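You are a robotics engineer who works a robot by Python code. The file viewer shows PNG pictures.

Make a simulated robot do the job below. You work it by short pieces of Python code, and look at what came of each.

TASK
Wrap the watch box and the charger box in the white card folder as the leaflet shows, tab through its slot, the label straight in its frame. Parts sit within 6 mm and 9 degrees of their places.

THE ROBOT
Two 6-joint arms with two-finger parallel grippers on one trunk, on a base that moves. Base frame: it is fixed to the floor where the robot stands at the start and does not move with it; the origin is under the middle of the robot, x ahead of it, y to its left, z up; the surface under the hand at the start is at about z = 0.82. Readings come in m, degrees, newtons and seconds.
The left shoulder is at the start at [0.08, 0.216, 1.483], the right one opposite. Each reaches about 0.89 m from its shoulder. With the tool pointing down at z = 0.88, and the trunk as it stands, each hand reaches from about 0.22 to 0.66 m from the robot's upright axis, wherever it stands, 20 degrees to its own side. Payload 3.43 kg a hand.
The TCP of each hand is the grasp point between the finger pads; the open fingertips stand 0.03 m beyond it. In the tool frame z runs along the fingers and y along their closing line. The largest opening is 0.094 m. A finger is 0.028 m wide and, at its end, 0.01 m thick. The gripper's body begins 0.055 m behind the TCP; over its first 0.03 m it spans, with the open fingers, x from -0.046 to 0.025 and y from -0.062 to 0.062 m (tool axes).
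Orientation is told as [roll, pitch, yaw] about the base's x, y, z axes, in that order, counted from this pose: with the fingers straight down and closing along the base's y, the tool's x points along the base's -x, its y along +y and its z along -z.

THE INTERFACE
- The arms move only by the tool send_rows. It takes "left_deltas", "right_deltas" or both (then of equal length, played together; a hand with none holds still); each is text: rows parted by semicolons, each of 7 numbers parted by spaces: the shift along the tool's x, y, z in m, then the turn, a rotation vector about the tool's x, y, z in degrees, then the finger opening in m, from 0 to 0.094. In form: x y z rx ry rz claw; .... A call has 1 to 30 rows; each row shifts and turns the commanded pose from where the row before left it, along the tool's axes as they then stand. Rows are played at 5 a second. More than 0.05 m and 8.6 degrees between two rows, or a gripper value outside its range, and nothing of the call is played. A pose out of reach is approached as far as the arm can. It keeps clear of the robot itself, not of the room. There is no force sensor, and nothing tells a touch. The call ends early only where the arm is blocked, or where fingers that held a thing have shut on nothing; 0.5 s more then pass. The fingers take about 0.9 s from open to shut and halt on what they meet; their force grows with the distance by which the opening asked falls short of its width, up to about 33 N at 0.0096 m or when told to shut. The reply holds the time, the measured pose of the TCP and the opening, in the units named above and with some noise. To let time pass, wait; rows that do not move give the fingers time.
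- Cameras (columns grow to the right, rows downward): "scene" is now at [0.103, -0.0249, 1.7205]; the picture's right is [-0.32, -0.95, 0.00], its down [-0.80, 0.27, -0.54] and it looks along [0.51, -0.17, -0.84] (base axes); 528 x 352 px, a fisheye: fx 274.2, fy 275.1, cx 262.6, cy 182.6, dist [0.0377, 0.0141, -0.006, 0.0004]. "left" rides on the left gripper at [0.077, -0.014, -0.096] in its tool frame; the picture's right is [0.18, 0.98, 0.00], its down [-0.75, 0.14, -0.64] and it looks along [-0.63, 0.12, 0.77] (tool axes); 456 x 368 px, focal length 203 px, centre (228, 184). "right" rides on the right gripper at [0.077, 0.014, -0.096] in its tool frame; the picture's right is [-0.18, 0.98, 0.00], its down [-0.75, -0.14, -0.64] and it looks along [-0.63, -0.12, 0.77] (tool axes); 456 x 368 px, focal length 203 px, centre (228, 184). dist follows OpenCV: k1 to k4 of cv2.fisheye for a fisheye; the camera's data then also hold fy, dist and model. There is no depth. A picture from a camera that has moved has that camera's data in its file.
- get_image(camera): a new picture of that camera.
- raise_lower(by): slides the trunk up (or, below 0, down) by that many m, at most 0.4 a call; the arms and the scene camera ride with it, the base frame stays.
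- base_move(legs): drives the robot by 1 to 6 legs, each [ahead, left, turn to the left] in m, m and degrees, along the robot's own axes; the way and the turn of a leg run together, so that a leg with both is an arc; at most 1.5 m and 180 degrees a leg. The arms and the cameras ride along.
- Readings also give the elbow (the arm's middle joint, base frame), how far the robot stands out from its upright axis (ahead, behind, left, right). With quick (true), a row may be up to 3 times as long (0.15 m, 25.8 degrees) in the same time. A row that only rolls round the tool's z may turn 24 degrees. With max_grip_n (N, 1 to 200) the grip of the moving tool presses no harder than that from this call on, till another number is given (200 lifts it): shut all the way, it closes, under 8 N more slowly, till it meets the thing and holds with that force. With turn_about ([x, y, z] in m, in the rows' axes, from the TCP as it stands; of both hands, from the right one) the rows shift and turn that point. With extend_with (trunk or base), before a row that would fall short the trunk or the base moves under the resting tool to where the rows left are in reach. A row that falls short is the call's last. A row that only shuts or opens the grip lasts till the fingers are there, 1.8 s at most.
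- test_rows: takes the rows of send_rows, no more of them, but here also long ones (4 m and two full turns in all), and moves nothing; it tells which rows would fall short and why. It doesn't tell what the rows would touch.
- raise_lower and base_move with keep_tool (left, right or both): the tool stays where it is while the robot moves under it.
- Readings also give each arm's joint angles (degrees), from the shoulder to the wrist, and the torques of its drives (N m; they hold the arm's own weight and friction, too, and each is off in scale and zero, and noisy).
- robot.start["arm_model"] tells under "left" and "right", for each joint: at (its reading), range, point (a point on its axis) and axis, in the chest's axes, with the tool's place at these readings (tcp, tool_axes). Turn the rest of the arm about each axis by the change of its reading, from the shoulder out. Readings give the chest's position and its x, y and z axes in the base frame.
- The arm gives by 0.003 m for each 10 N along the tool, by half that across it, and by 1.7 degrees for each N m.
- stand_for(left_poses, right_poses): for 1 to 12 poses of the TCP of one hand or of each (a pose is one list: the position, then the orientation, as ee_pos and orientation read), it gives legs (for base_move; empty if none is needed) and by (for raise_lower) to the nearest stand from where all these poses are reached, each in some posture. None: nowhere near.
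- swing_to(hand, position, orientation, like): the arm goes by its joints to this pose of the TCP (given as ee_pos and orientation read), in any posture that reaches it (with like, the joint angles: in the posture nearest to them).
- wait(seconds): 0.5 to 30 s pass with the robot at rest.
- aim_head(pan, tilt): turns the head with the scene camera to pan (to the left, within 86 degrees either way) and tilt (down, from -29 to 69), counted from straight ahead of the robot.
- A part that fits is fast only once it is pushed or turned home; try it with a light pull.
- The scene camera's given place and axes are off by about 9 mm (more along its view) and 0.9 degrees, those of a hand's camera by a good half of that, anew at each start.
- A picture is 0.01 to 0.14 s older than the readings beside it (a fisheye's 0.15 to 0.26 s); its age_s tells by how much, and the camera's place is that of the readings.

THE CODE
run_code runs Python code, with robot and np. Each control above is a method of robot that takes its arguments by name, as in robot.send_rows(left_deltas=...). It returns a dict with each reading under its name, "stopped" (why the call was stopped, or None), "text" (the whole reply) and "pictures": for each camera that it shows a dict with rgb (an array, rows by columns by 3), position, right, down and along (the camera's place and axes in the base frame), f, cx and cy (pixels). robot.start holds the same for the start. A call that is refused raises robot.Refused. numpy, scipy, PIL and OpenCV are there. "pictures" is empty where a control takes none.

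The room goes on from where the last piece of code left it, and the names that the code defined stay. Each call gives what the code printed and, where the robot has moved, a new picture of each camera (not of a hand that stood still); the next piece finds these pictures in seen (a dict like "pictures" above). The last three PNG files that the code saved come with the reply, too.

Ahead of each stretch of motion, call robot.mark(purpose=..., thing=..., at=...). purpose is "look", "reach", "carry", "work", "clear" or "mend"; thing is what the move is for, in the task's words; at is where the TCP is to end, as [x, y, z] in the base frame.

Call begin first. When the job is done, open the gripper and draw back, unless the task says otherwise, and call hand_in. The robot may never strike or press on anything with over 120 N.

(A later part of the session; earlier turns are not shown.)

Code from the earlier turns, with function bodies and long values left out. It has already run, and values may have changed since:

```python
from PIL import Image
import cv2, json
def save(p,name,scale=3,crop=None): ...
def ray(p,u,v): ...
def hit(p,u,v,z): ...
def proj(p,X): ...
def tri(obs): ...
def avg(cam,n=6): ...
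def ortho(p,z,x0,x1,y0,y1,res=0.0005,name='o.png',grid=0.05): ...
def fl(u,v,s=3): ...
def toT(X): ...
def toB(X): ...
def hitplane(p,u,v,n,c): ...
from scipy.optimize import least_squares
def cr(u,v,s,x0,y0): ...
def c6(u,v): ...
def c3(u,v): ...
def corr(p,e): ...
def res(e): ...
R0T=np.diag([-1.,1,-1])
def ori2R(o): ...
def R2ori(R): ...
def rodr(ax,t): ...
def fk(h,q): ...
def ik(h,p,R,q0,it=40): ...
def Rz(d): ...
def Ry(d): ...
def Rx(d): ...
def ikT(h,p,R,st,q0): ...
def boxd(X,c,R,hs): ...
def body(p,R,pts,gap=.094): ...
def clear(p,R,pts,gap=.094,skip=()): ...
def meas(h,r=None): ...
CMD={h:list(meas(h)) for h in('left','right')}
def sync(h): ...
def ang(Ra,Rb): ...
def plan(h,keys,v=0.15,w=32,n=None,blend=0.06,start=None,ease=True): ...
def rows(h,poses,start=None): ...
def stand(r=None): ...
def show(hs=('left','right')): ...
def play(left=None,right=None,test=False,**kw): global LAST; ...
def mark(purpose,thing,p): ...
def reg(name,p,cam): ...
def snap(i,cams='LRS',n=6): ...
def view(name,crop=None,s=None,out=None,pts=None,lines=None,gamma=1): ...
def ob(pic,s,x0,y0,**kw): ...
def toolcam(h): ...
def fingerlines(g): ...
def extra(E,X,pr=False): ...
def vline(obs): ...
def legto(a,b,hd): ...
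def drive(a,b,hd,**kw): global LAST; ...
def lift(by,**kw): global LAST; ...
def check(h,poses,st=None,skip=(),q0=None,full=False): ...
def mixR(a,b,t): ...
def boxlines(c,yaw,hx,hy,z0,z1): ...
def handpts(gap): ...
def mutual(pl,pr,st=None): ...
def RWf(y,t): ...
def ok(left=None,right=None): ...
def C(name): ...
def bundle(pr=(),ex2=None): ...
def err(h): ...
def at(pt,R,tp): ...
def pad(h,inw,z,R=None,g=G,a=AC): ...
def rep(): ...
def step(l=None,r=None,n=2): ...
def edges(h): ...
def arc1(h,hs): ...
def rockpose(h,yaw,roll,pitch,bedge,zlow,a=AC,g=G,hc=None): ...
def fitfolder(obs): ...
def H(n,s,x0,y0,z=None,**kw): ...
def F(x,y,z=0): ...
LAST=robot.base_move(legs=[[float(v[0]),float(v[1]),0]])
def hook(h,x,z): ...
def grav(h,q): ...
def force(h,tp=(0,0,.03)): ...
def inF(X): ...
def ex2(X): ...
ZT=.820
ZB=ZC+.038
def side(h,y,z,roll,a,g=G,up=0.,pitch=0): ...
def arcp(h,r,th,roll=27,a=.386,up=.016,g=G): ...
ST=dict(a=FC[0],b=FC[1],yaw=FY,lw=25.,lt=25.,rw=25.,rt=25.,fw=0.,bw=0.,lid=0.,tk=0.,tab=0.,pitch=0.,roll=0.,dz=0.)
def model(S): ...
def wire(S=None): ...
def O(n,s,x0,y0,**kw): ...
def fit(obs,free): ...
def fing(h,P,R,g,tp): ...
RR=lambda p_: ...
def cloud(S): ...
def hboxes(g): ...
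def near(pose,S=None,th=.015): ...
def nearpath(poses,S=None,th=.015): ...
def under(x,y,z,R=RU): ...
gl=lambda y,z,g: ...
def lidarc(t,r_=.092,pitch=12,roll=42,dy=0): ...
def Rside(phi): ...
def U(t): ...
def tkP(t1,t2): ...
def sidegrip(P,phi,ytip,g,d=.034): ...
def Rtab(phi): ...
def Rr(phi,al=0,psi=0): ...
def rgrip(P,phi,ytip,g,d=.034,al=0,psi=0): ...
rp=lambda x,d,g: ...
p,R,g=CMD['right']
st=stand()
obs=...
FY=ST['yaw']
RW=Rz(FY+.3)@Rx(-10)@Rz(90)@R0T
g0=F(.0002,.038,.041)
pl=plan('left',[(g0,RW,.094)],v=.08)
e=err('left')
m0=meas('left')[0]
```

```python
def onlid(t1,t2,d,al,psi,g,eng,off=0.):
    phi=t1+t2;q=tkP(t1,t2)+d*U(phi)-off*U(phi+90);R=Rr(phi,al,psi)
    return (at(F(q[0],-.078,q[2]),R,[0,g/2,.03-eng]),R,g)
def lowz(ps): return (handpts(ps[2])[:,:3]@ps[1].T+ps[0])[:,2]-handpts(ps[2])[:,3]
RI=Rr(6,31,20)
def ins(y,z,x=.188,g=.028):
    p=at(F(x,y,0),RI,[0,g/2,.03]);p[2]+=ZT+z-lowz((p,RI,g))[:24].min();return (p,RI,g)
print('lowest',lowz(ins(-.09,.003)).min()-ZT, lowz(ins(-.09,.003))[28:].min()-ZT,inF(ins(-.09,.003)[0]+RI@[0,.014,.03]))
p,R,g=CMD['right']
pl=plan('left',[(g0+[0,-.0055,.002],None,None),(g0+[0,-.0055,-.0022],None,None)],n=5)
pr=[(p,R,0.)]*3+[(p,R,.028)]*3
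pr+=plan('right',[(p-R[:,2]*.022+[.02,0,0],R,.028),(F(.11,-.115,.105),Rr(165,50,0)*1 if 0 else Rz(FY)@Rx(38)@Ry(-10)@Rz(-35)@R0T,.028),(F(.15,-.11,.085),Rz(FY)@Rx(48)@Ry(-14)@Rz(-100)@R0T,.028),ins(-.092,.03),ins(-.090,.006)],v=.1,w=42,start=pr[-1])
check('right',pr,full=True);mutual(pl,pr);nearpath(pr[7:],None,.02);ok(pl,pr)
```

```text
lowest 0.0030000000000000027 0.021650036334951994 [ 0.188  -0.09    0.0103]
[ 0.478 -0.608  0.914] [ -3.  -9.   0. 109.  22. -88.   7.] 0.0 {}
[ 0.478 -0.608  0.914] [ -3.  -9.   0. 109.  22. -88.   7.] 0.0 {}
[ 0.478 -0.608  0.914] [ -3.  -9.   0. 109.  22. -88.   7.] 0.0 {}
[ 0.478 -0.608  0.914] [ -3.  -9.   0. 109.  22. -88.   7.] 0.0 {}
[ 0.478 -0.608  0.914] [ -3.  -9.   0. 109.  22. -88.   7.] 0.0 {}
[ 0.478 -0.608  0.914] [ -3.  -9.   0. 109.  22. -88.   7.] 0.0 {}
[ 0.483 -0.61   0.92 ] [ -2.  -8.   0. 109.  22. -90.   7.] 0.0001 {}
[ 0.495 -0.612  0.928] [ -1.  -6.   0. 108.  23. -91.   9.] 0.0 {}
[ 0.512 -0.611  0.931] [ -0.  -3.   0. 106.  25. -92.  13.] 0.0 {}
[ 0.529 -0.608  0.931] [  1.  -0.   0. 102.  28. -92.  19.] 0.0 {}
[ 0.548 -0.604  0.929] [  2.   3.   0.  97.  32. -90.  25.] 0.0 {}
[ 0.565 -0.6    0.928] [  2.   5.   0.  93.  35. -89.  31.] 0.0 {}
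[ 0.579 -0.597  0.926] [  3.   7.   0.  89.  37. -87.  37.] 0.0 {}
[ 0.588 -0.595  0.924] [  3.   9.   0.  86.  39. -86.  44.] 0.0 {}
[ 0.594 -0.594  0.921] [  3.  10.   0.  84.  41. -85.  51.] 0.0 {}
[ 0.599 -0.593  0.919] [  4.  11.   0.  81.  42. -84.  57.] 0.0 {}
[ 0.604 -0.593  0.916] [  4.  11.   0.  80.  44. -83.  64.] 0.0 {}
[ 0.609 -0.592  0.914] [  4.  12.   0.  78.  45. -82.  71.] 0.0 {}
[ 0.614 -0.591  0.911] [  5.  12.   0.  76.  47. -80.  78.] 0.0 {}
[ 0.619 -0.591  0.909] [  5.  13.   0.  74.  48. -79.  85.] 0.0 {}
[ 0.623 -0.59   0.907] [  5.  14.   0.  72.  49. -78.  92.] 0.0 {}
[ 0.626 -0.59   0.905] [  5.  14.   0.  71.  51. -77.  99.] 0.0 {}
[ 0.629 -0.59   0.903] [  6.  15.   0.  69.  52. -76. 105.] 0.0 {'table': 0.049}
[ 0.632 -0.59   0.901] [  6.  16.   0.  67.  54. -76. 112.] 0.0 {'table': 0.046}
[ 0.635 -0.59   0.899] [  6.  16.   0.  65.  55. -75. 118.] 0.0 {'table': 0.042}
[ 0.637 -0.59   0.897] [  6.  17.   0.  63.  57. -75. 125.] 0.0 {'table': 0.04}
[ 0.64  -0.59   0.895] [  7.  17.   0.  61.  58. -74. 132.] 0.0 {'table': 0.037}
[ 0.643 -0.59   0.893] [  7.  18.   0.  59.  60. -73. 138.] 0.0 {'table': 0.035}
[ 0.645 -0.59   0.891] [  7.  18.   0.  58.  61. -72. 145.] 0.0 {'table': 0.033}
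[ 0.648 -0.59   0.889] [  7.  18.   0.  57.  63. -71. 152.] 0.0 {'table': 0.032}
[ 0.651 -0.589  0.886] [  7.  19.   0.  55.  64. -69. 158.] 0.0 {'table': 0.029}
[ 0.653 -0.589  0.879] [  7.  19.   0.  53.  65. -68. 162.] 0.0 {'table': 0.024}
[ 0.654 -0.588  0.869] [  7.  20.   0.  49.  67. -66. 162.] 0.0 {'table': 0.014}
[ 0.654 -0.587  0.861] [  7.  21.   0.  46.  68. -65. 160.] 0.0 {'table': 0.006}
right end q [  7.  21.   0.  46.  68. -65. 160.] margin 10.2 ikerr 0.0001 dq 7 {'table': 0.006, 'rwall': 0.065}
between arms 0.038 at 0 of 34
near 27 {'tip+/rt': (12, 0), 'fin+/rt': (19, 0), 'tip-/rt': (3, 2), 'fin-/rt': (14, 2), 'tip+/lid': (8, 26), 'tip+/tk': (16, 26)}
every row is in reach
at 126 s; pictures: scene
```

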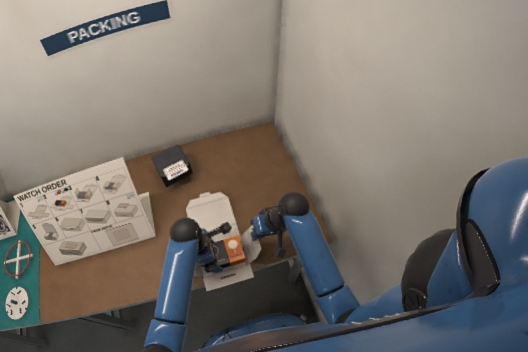

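```python
RI=Rr(6,29,20)
pr=[(p,R,0.)]*3+[(p,R,.028)]*3
pr+=plan('right',[(p-R[:,2]*.020+[.05,0,0],Rz(FY)@Rx(27)@Ry(-10)@Rz(-8)@R0T,.028),(F(.115,-.128,.105),Rz(FY)@Rx(38)@Ry(-10)@Rz(-35)@R0T,.028),(F(.155,-.115,.085),Rz(FY)@Rx(48)@Ry(-14)@Rz(-100)@R0T,.028),ins(-.092,.025),ins(-.088,.005)],v=.1,w=42,start=pr[-1])
check('right',pr);mutual(pl,pr);nearpath(pr[7:],None,.02)
if ok(pl,pr):
    mark('reach','lid of the white card folder',pr[-1][0]);play(pl,pr);rep();snap(49)
    view('R49',s=2,lines=wire());view('L49',s=2,lines=wire())
```

```text
right end q [  7.  22.   0.  42.  71. -65. 156.] margin 13.4 ikerr 0.0 dq 7 {'table': 0.005, 'rwall': 0.06}
between arms 0.038 at 0 of 34
near 27 {'tip+/rt': (11, 0), 'fin+/rt': (16, 0), 'tip-/rt': (11, 2), 'fin-/rt': (17, 0), 'tip+/lid': (7, 26), 'tip+/tk': (15, 26)}
every row is in reach
left T [ 0.4739 -0.4488  0.8642] [ 0.  10.  90.5] gap 0.0832 err mm [-1.3 -1.5  4.4] deg 0.3 q [-23.4, 0.7, 0.0, 93.2, 9.2, -89.9, 114.0] tau [1.06, 8.4, 0.66, 5.46, 0.25, 0.4, -0.12]
right T [ 0.6514 -0.5866  0.86  ] [-63.2   5.8 159.9] gap 0.0276 err mm [-1.8 -0.2  0.6] deg 0.2 q [7.0, 21.6, 0.0, 43.4, 70.6, -65.4, 156.7] tau [0.0, 14.25, 0.11, 6.09, 0.86, -0.13, -0.05]
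stand [ 0.062 -0.486  0.147  1.443] t 133.8 stopped None
left pad [ 0.4324 -0.4544  0.8347] push [ 1.2 -0.8 -4.4]
right pad [ 0.6629 -0.5557  0.8588] push [-0.4 -0.7 -0.1]
R49 scale 2 origin 0 0
L49 scale 2 origin 0 0
at 134 s; pictures: scene, right, left, R49.png, L49.png
```

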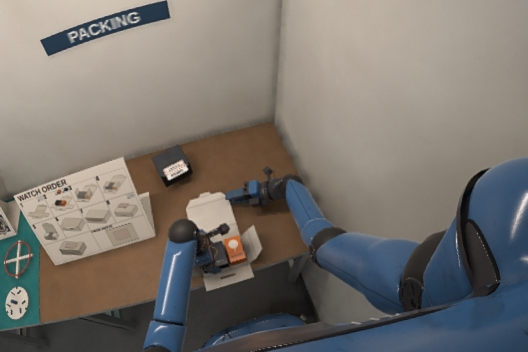

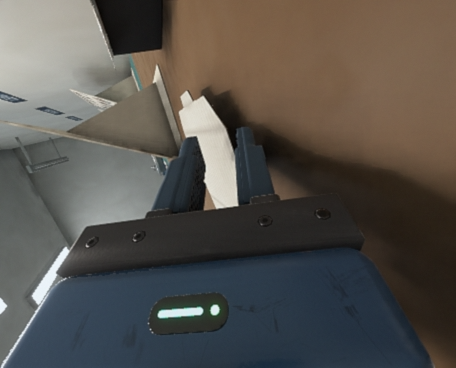

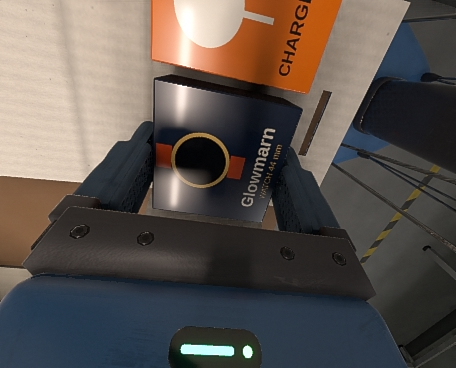

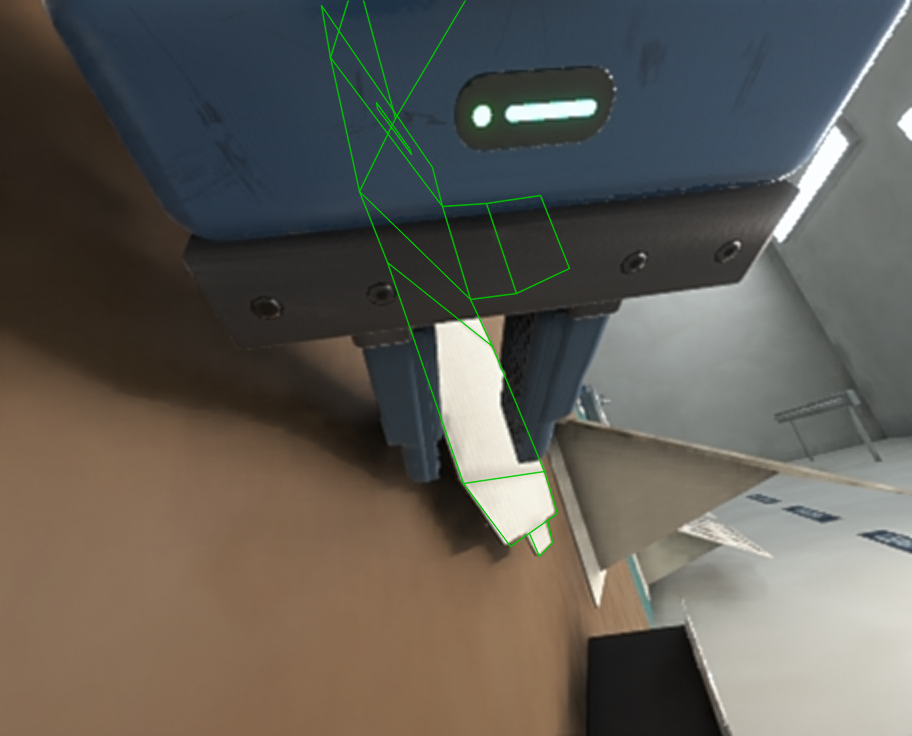

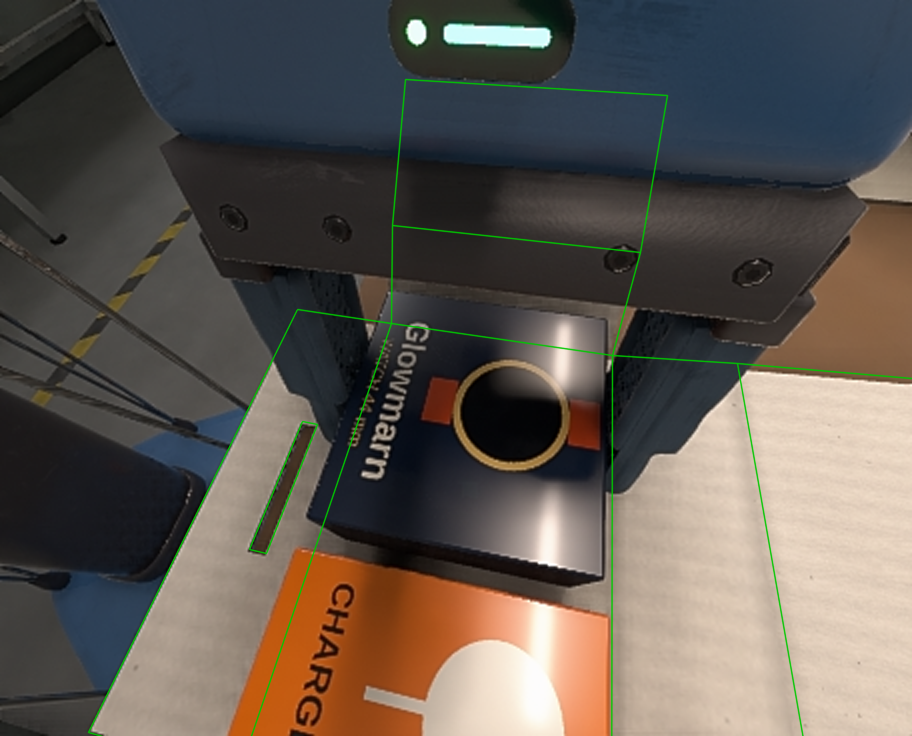

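```python
pr=plan('right',[ins(-.064,.004),onlid(14,5,-.014,20,20,.028,.026),onlid(24,13,-.006,11,17,.028,.032),onlid(33,21,.008,4,9,.024,.036),onlid(41,27,.022,0,0,.020,.038)],v=.06,w=25,blend=.04)
check('right',pr);mutual([tuple(CMD['left'])],pr);nearpath(pr[10:],None,.02);ok(None,pr);print(len(pr))
```

```text
right end q [  7.  23.   0.  45.  88. -96.  90.] margin -1.1 ikerr 0.0046 dq 13 {'table': 0.004, 'rwall': 0.065}
between arms 0.067 at 19 of 20
near 10 {}
every row is in reach
20
at 134 s; pictures: scene
```

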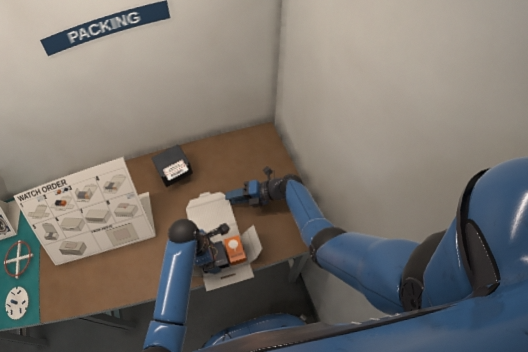

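```python
pr=plan('right',[ins(-.064,.004),onlid(14,5,-.018,21,23,.028,.026),onlid(24,13,-.012,12,23,.028,.032),onlid(33,21,.004,5,14,.024,.036),onlid(42,27,.022,0,0,.020,.038)],v=.06,w=25,blend=.04)
check('right',pr,full=True)
if ok(None,pr):
    mark('work','lid of the white card folder',pr[-1][0]);play(None,pr);rep();snap(50);ST.update(bw=42,lid=27,tk=3)
    view('R50',s=2,lines=wire());view('L50',s=2,lines=wire());view('S50',crop=(160,160,300,300),s=6,lines=wire())
```

```text
[ 0.653 -0.582  0.859] [  7.  22.   0.  43.  71. -65. 157.] 0.0 {'table': 0.005}
[ 0.653 -0.572  0.859] [  5.  22.   0.  43.  71. -64. 157.] 0.0 {'table': 0.004}
[ 0.653 -0.563  0.86 ] [  4.  21.   0.  43.  73. -63. 156.] 0.0 {'table': 0.006}
[ 0.652 -0.561  0.864] [  4.  21.   0.  43.  77. -62. 150.] 0.0 {'table': 0.009}
[ 0.651 -0.559  0.868] [  4.  20.   0.  42.  83. -62. 144.] 0.0 {'table': 0.013}
[ 0.65  -0.558  0.873] [  5.  20.   0.  40.  88. -63. 137.] 0.0 {'table': 0.011}
[ 0.648 -0.557  0.879] [  5.  20.   0.  38.  93. -64. 130.] 0.0 {'table': 0.011}
[ 0.645 -0.556  0.886] [  5.  21.   0.  36.  97. -67. 124.] 0.0 {'table': 0.012}
[ 0.642 -0.555  0.893] [  5.  22.   0.  33. 100. -69. 117.] 0.0 {'table': 0.014}
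[ 0.64  -0.554  0.9  ] [  5.  23.   0.  29. 103. -73. 111.] 0.0 {'table': 0.017}
[ 0.637 -0.554  0.907] [  5.  26.   0.  23. 106. -76. 104.] 0.0 {'table': 0.018}
[ 0.634 -0.553  0.914] [  6.  29.   0.  18. 106. -80.  98.] 0.0001 {'table': 0.022}
[ 0.63  -0.553  0.922] [  6.  32.   0.  12. 105. -84.  91.] 0.0003 {'table': 0.028}
[ 0.627 -0.552  0.93 ] [  6.  35.   0.   7. 103. -87.  86.] 0.0012 {'table': 0.035}
[ 0.623 -0.552  0.937] [  6.  37.   0.   5. 102. -90.  82.] 0.0014 {'table': 0.043}
[ 0.619 -0.551  0.945] [  7.  34.   0.  11.  99. -91.  82.] 0.0001 {}
[ 0.614 -0.551  0.952] [  7.  42.   0.  -2.  96. -93.  73.] 0.0 {}
[ 0.609 -0.551  0.959] [  7.  47.   0.  -5.  92. -94.  65.] 0.038 {}
[ 0.603 -0.55   0.966] [   7.  264.    0.   -5.   96.  -90. -194.] 1.3275 {}
[ 0.599 -0.55   0.973] [   7.  589.    0.   -5.   97.  -88. -517.] 1.3309 {}
[ 0.596 -0.55   0.975] [   7.  923.    0.   -5.   97.  -85. -846.] 1.2989 {}
right end q [   7.  923.    0.   -5.   97.  -85. -846.] margin -799.3 ikerr 1.3309 dq 335 {'table': 0.004, 'rwall': 0.065}
every row is in reach
right T [ 0.5964 -0.5495  0.9762] [ -89.6   69.  -179.7] gap 0.0214 err mm [-0.   0.5  0.8] deg 0.1 q [6.8, 22.0, 0.0, 48.0, 87.6, -96.2, 90.8] tau [-1.06, 14.55, -0.12, 5.6, 1.1, -0.54, -0.14]
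stand [ 0.063 -0.485  0.147  1.443] t 138.3 stopped None
left pad [ 0.4328 -0.4534  0.8348] push [-1.6 -0.7 -4.8]
right pad [ 0.5864 -0.5195  0.98  ] push [-1.3  1.2  0.3]
R50 scale 2 origin 0 0
L50 scale 2 origin 0 0
S50 scale 6 origin 160 160
at 138 s; pictures: scene, right, R50.png, L50.png, S50.png
```

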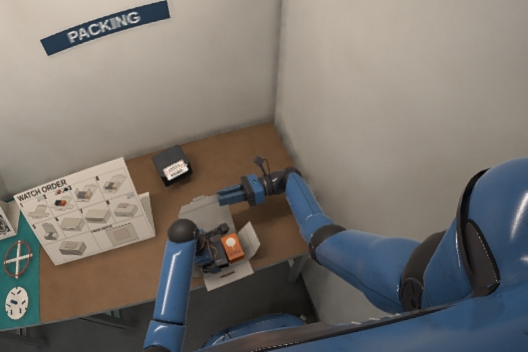

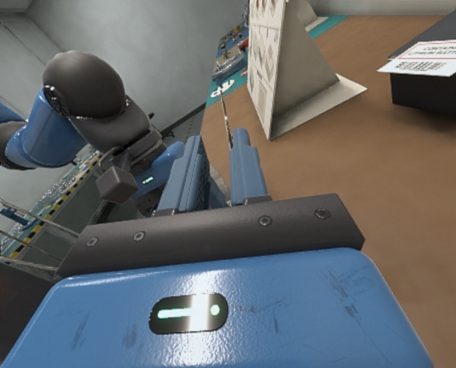

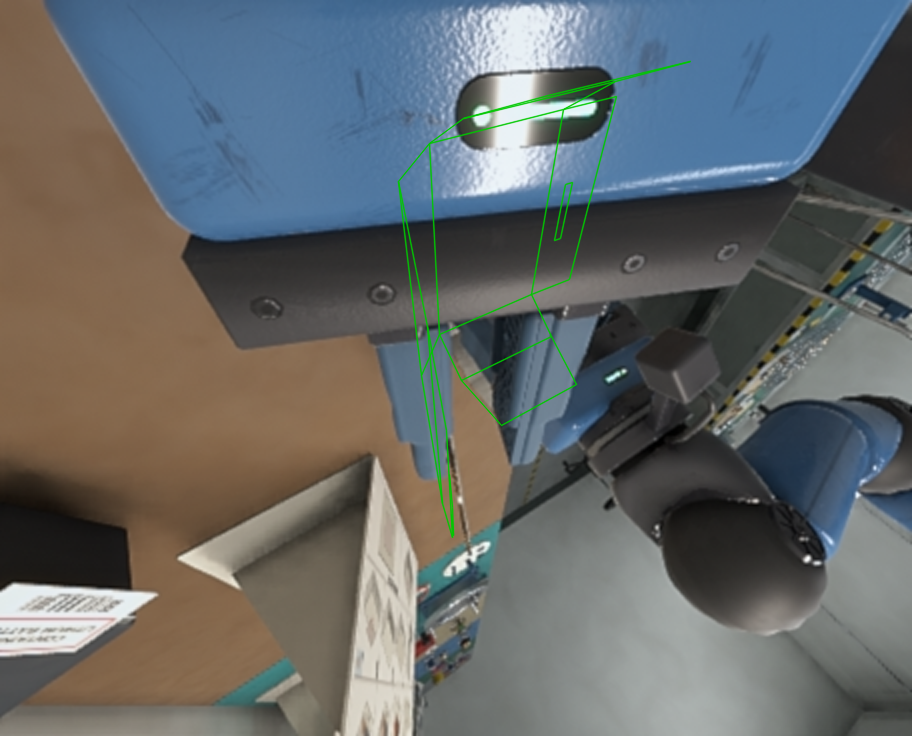

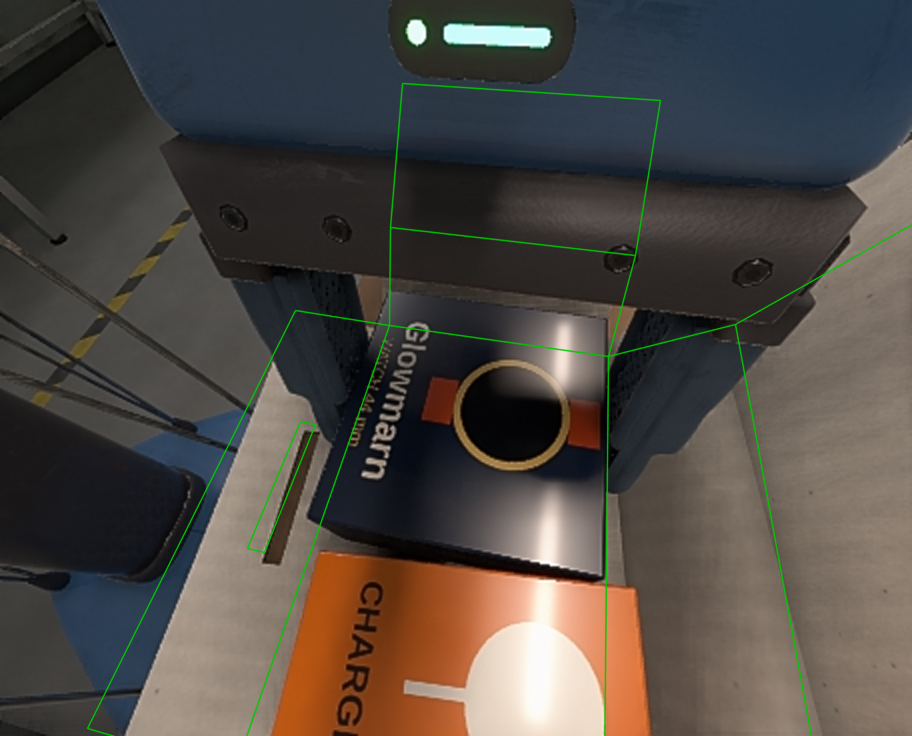

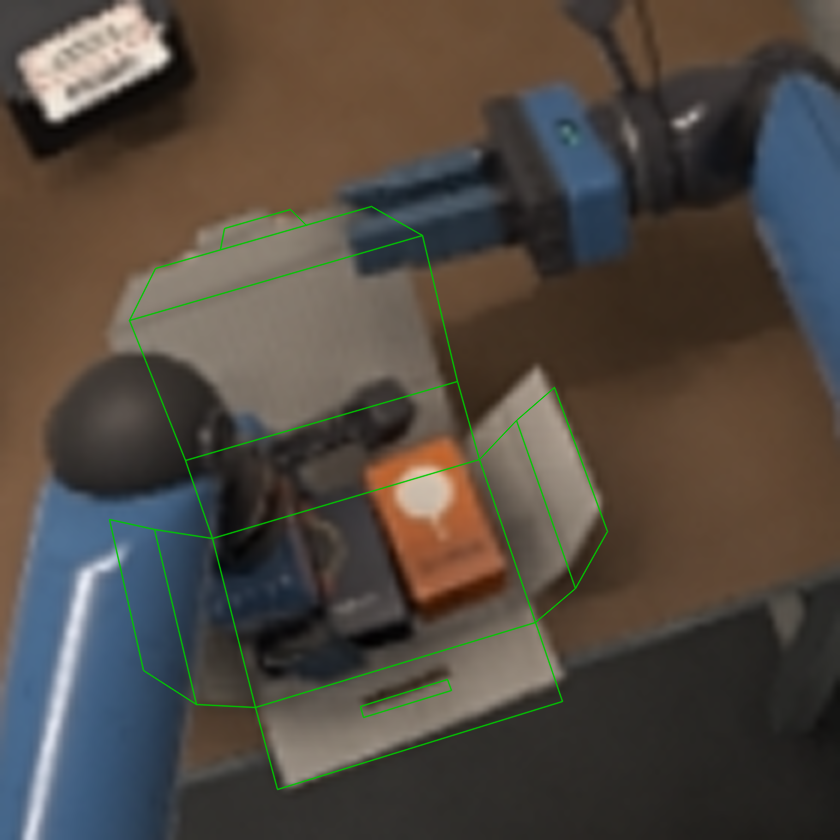

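```python
view('R50',crop=(170,140,290,300),s=6);view('L50',crop=(40,140,456,368),s=3,gamma=.7);view('S50',crop=(170,185,270,300),s=8,gamma=.8)
```

```text
R50 scale 6 origin 170 140
L50 scale 3 origin 40 140
S50 scale 8 origin 170 185
at 138 s; pictures: R50.png, L50.png, S50.png
```

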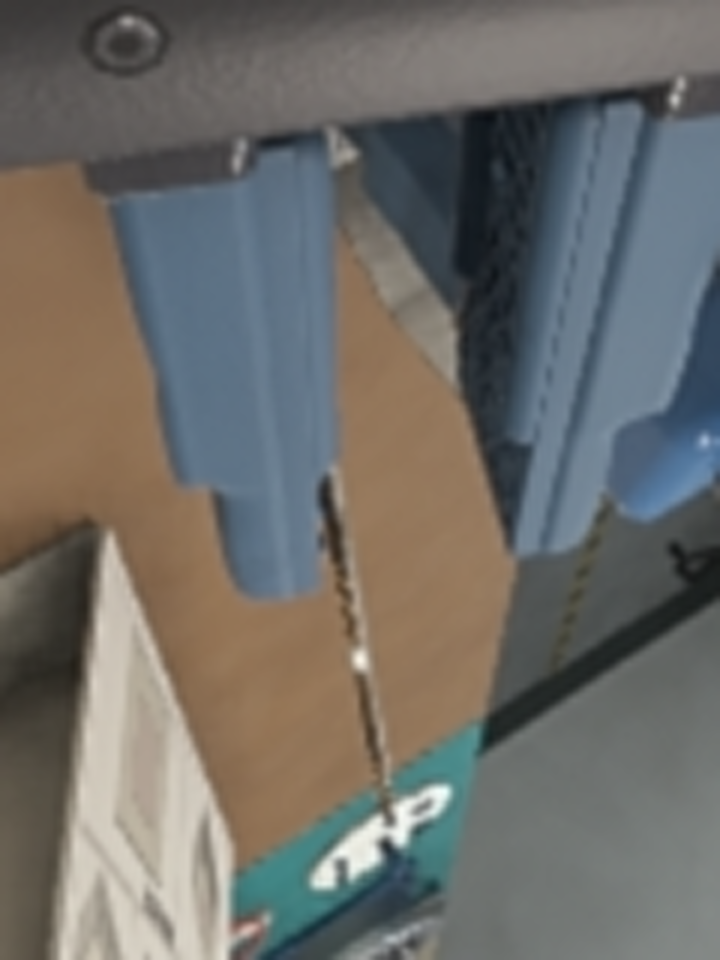

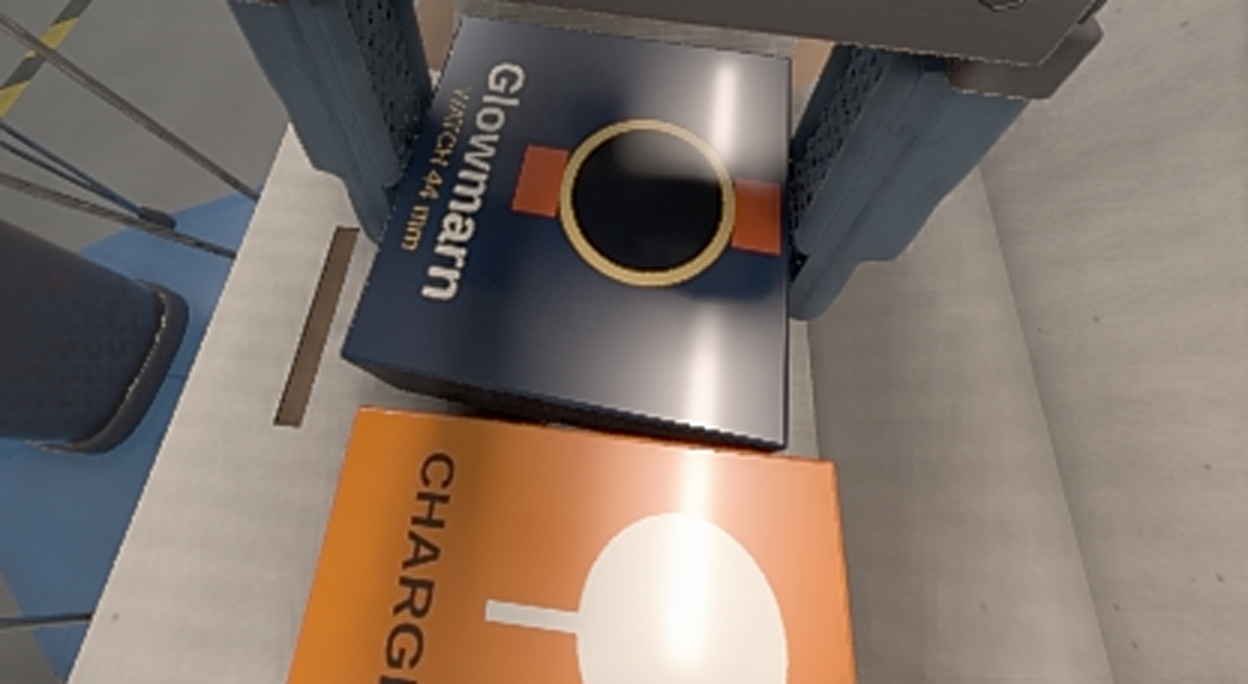

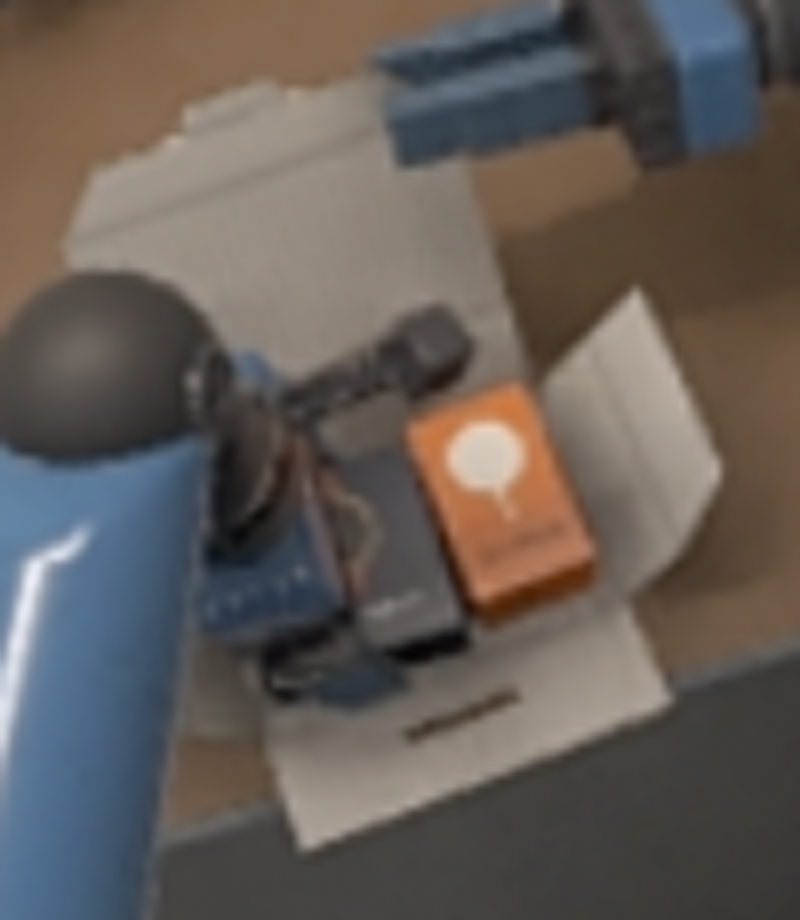

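```python
def fit2(obs,lns,free):
    free=free.split();sc=np.array([.01 if k in('a','b','dz') else 10 for k in free]);x0=np.array([ST[k] for k in free]);cs={o[0]:C(o[0]) for o in obs+lns}
    def f(x):
        P=model({**ST,**dict(zip(free,x))});r=[proj(cs[n],P[k])[0]-uv for n,k,uv in obs]
        for n,k,uv in lns:
            a_,b_=[P[z] for z in k.split('_')[:2]];o,d=ray(cs[n],*uv);nn=np.cross(a_-o,b_-o);r.append([203*nn@d/np.linalg.norm(nn)])
        return np.r_[np.concatenate(r),(x-x0)/sc*.05]
    r=least_squares(f,x0,x_scale=sc,loss='soft_l1');ST.update(zip(free,map(float,r.x)))
    print({k:round(ST[k],4 if k in('a','b','dz') else 1) for k in free});print({n+k:round(float(e),1) for (n,k,_),e in zip(obs,np.linalg.norm(r.fun[:2*len(obs)].reshape(-1,2),axis=1))},r.fun[2*len(obs):2*len(obs)+len(lns)].round(1))
obs=O('L50',3,40,140,sl1=(337,226),sl4=(359,229),sl2=(274,424),sl3=(300,428))+O('S50',8,170,185,fL=(303,852),fR=(675,698),lidL=(62,248),tkL=(95,175),rtB=(638,287),rtF=(724,472),tabL=(185,110),tabR=(270,80))+O('R50',6,170,140,tkR=(332,470),tabL=(391,822))
lns=O('L50',3,40,140,bwL_bwR=(985,190),bwL_bwR_2=(1112,683),bBL_bBR=(808,322),bBL_bBR_2=(820,455),fL_fR=(288,127),fL_fR_2=(68,683))
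fit2(obs,lns,'a b yaw fw bw lid tk');FC=np.array([ST['a'],ST['b']]);FY=ST['yaw']
P=model(ST);p,R,g=meas('right');print({k:((P[k]-p)@R).round(4) for k in('lidR','tkR','tabR0','tabR','tkL')})
for k,X in H('L50',3,40,140,z=ZB,wFL=(463,14),wBL=(792,58),wBR=(787,447),wFR=(341,355),cFL=(361,406),cBL=(834,462)): print(k,inF(X).round(4))
view('R50',crop=(170,140,290,300),s=6,lines=wire());view('S50',crop=(170,185,270,300),s=8,gamma=.8,lines=wire())
```

```text
{'a': 0.4799, 'b': -0.4776, 'yaw': 4.4, 'fw': 0.3, 'bw': 61.4, 'lid': 2.3, 'tk': 14.4}
{'L50sl1': 0.3, 'L50sl4': 0.5, 'L50sl2': 0.3, 'L50sl3': 0.2, 'S50fL': 0.3, 'S50fR': 0.9, 'S50lidL': 1.2, 'S50tkL': 0.4, 'S50rtB': 0.7, 'S50rtF': 0.8, 'S50tabL': 0.4, 'S50tabR': 0.4, 'R50tkR': 14.7, 'R50tabL': 0.8} [ 0.1 -0.  -0.3 -0.5  0.1 -0.5]
{'lidR': array([-0.0146,  0.0148,  0.0033]), 'tkR': array([0.0125, 0.0088, 0.0253]), 'tabR0': array([0.0116, 0.0063, 0.0593]), 'tabR': array([0.023 , 0.0054, 0.0648]), 'tkL': array([0.0096, 0.0005, 0.1376])}
wFL [-0.0399  0.0688  0.038 ]
wBL [0.0392 0.0625 0.038 ]
wBR [ 0.0326 -0.0189  0.038 ]
wFR [-0.0459 -0.013   0.038 ]
cFL [-0.0398 -0.0209  0.038 ]
cBL [ 0.0401 -0.0203  0.038 ]
R50 scale 6 origin 170 140
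S50 scale 8 origin 170 185
at 138 s; pictures: R50.png, S50.png
```

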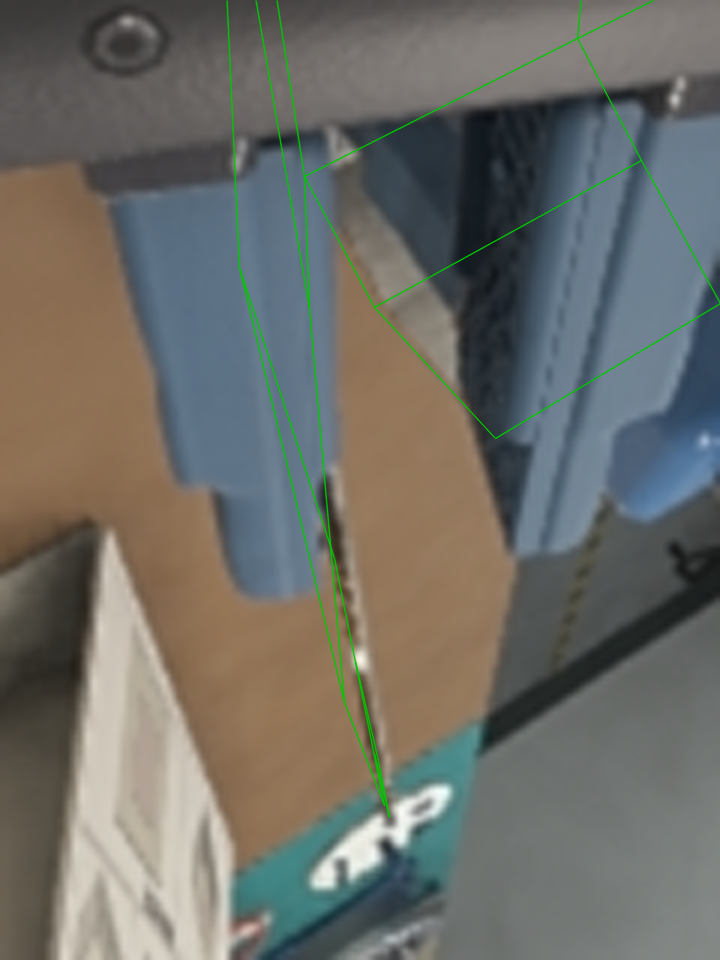

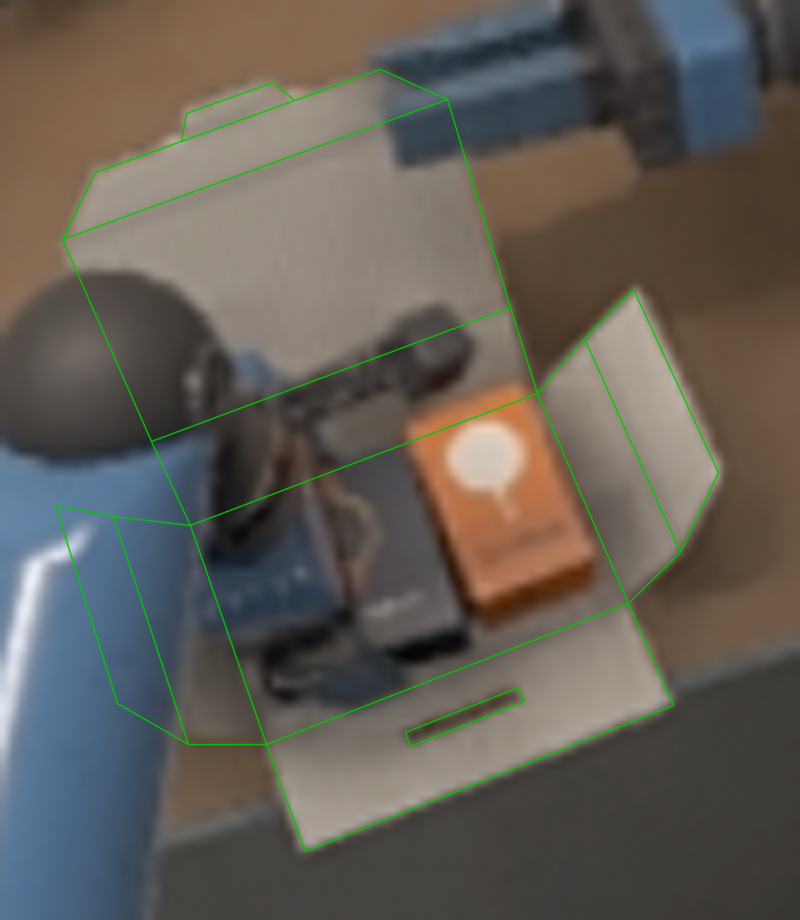

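```python
reg('S50',avg('scene',16),'scene')
def enh(name,crop,s,lo,hi,out=None):
    a=C(name)['rgb'];x0,y0,x1,y1=crop;a=a[y0:y1,x0:x1].astype(np.float32)
    im=cv2.resize(a,None,fx=s,fy=s,interpolation=cv2.INTER_CUBIC);im=np.clip((im-lo)/(hi-lo),0,1)*255
    Image.fromarray(im.astype(np.uint8)).save(out or name+'e.png');print(name,'scale',s,'origin',x0,y0)
enh('S50',(170,185,250,245),14,70,190);enh('L50',(290,100,456,368),3,30,150);enh('R50',(205,200,255,290),10,0,255)
```

```text
S50 scale 14 origin 170 185
L50 scale 3 origin 290 100
R50 scale 10 origin 205 200
at 138 s; pictures: S50e.png, L50e.png, R50e.png
```

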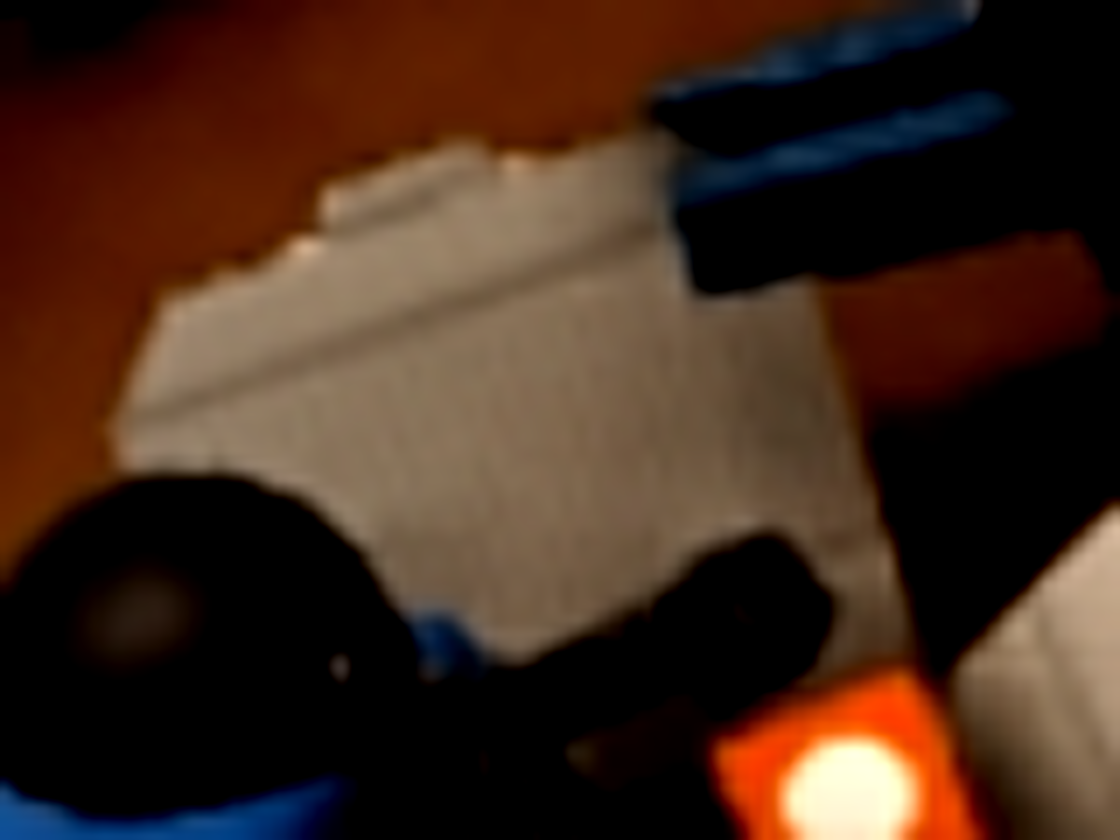

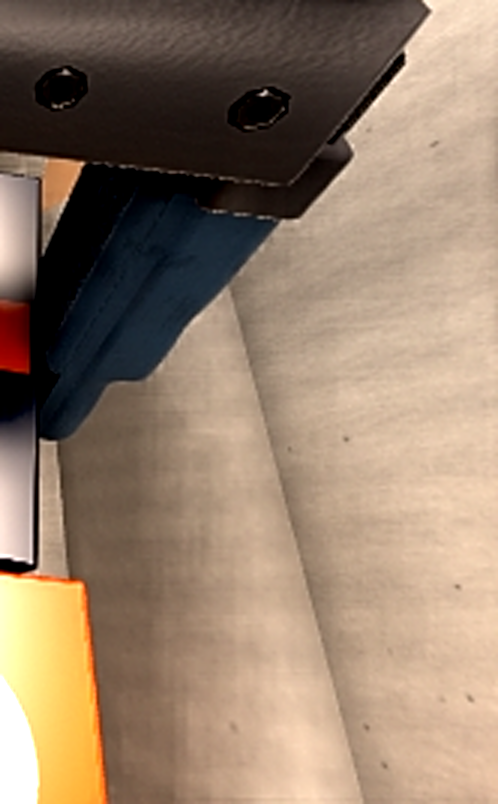

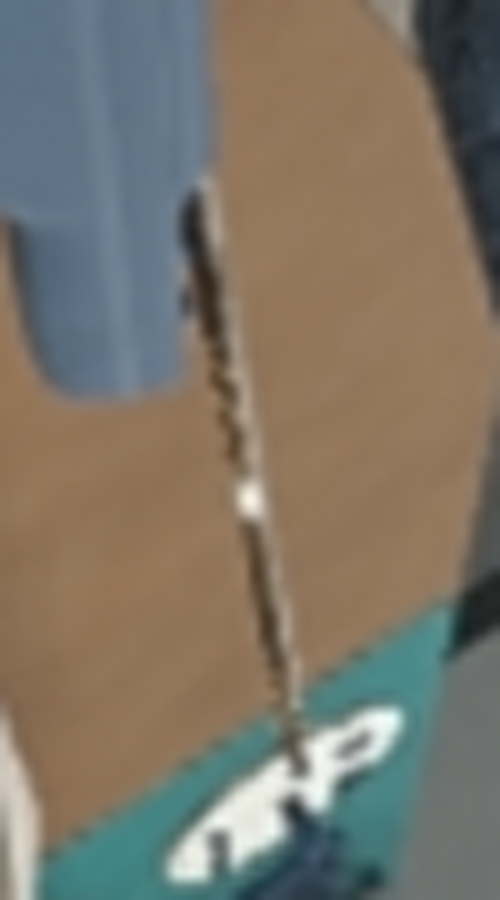

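```python
ST.update(tk=4,tab=0)
obs=O('L50',3,40,140,sl1=(337,226),sl4=(359,229),sl2=(274,424),sl3=(300,428))+O('S50',14,170,185,lidL=(107,428),tkL=(163,297),tabL=(320,192),tabR=(478,138),bwR=(888,530))+O('R50',10,205,200,tabL=(302,760))
lns=O('L50',3,40,140,bwL_bwR=(985,190),bwL_bwR_2=(1112,683),bBL_bBR=(808,322),bBL_bBR_2=(820,455),fL_fR=(288,127),fL_fR_2=(68,683))+O('R50',10,205,200,lidL_lidR=(232,400),tkL_tkR=(215,280),tkL_tkR_2=(250,500))+O('S50',14,170,185,lidL_lidR=(640,235),tkL_tkR=(640,130))
fit2(obs,lns,'a b yaw bw lid tk');FC=np.array([ST['a'],ST['b']]);FY=ST['yaw']
P=model(ST);p,R,g=meas('right');print({k:((P[k]-p)@R).round(4) for k in('lidR','tkR','tabR0','tabR','tkL')})
phi=ST['bw']+ST['lid']+ST['tk'];Pk=tkP(ST['bw'],ST['lid'])
tg=rgrip(Pk+.005*U(phi+90),phi,-.044,.014,.0325);print(tg[0],(tg[0]-p)@R)
pr=plan('right',[tg],n=5);check('right',pr)
if ok(None,pr):
    mark('reach','tuck flap of the white card folder',tg[0]);play(None,pr);snap(51,n=10)
    view('R51',crop=(170,140,290,300),s=6,lines=wire());view('S51',crop=(170,185,250,245),s=14,gamma=.8,lines=wire());view('L51',s=2,lines=wire())
```

```text
{'a': 0.4798, 'b': -0.4775, 'yaw': 4.4, 'bw': 61.3, 'lid': 5.3, 'tk': 2.6}
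{'L50sl1': 0.3, 'L50sl4': 0.5, 'L50sl2': 0.2, 'L50sl3': 0.1, 'S50lidL': 0.4, 'S50tkL': 0.4, 'S50tabL': 0.5, 'S50tabR': 0.3, 'S50bwR': 0.5, 'R50tabL': 1.0} [ 0.1  0.1 -0.3 -0.5  0.1 -0.5  0.   0.5 -0.2 -0.2  0. ]
{'lidR': array([-0.0142,  0.0096,  0.0031]), 'tkR': array([0.0132, 0.0079, 0.0255]), 'tabR0': array([0.0123, 0.0054, 0.0595]), 'tabR': array([0.0237, 0.005 , 0.065 ]), 'tkL': array([ 0.0103, -0.0004,  0.1377])}
[ 0.6068 -0.5419  0.9916] [0.0182 0.0042 0.0076]
right end q [  6.  27.   0.  43.  87. -99.  90.] margin 15.8 ikerr 0.0001 dq 1 {'rwall': 0.066}
every row is in reach
right T [ 0.6052 -0.5412  0.9924] [ -89.7   69.  -175.5] gap 0.0148 err mm [-1.7  0.7  0.8] deg 0.3 q [5.6, 26.0, 0.0, 44.7, 86.6, -99.1, 91.3] tau [-0.76, 15.92, -0.1, 5.47, 1.1, -0.35, -0.11]
stand [ 0.063 -0.485  0.147  1.443] t 139.5 stopped None
R51 scale 6 origin 170 140
S51 scale 14 origin 170 185
L51 scale 2 origin 0 0
at 140 s; pictures: scene, right, R51.png, S51.png, L51.png
```

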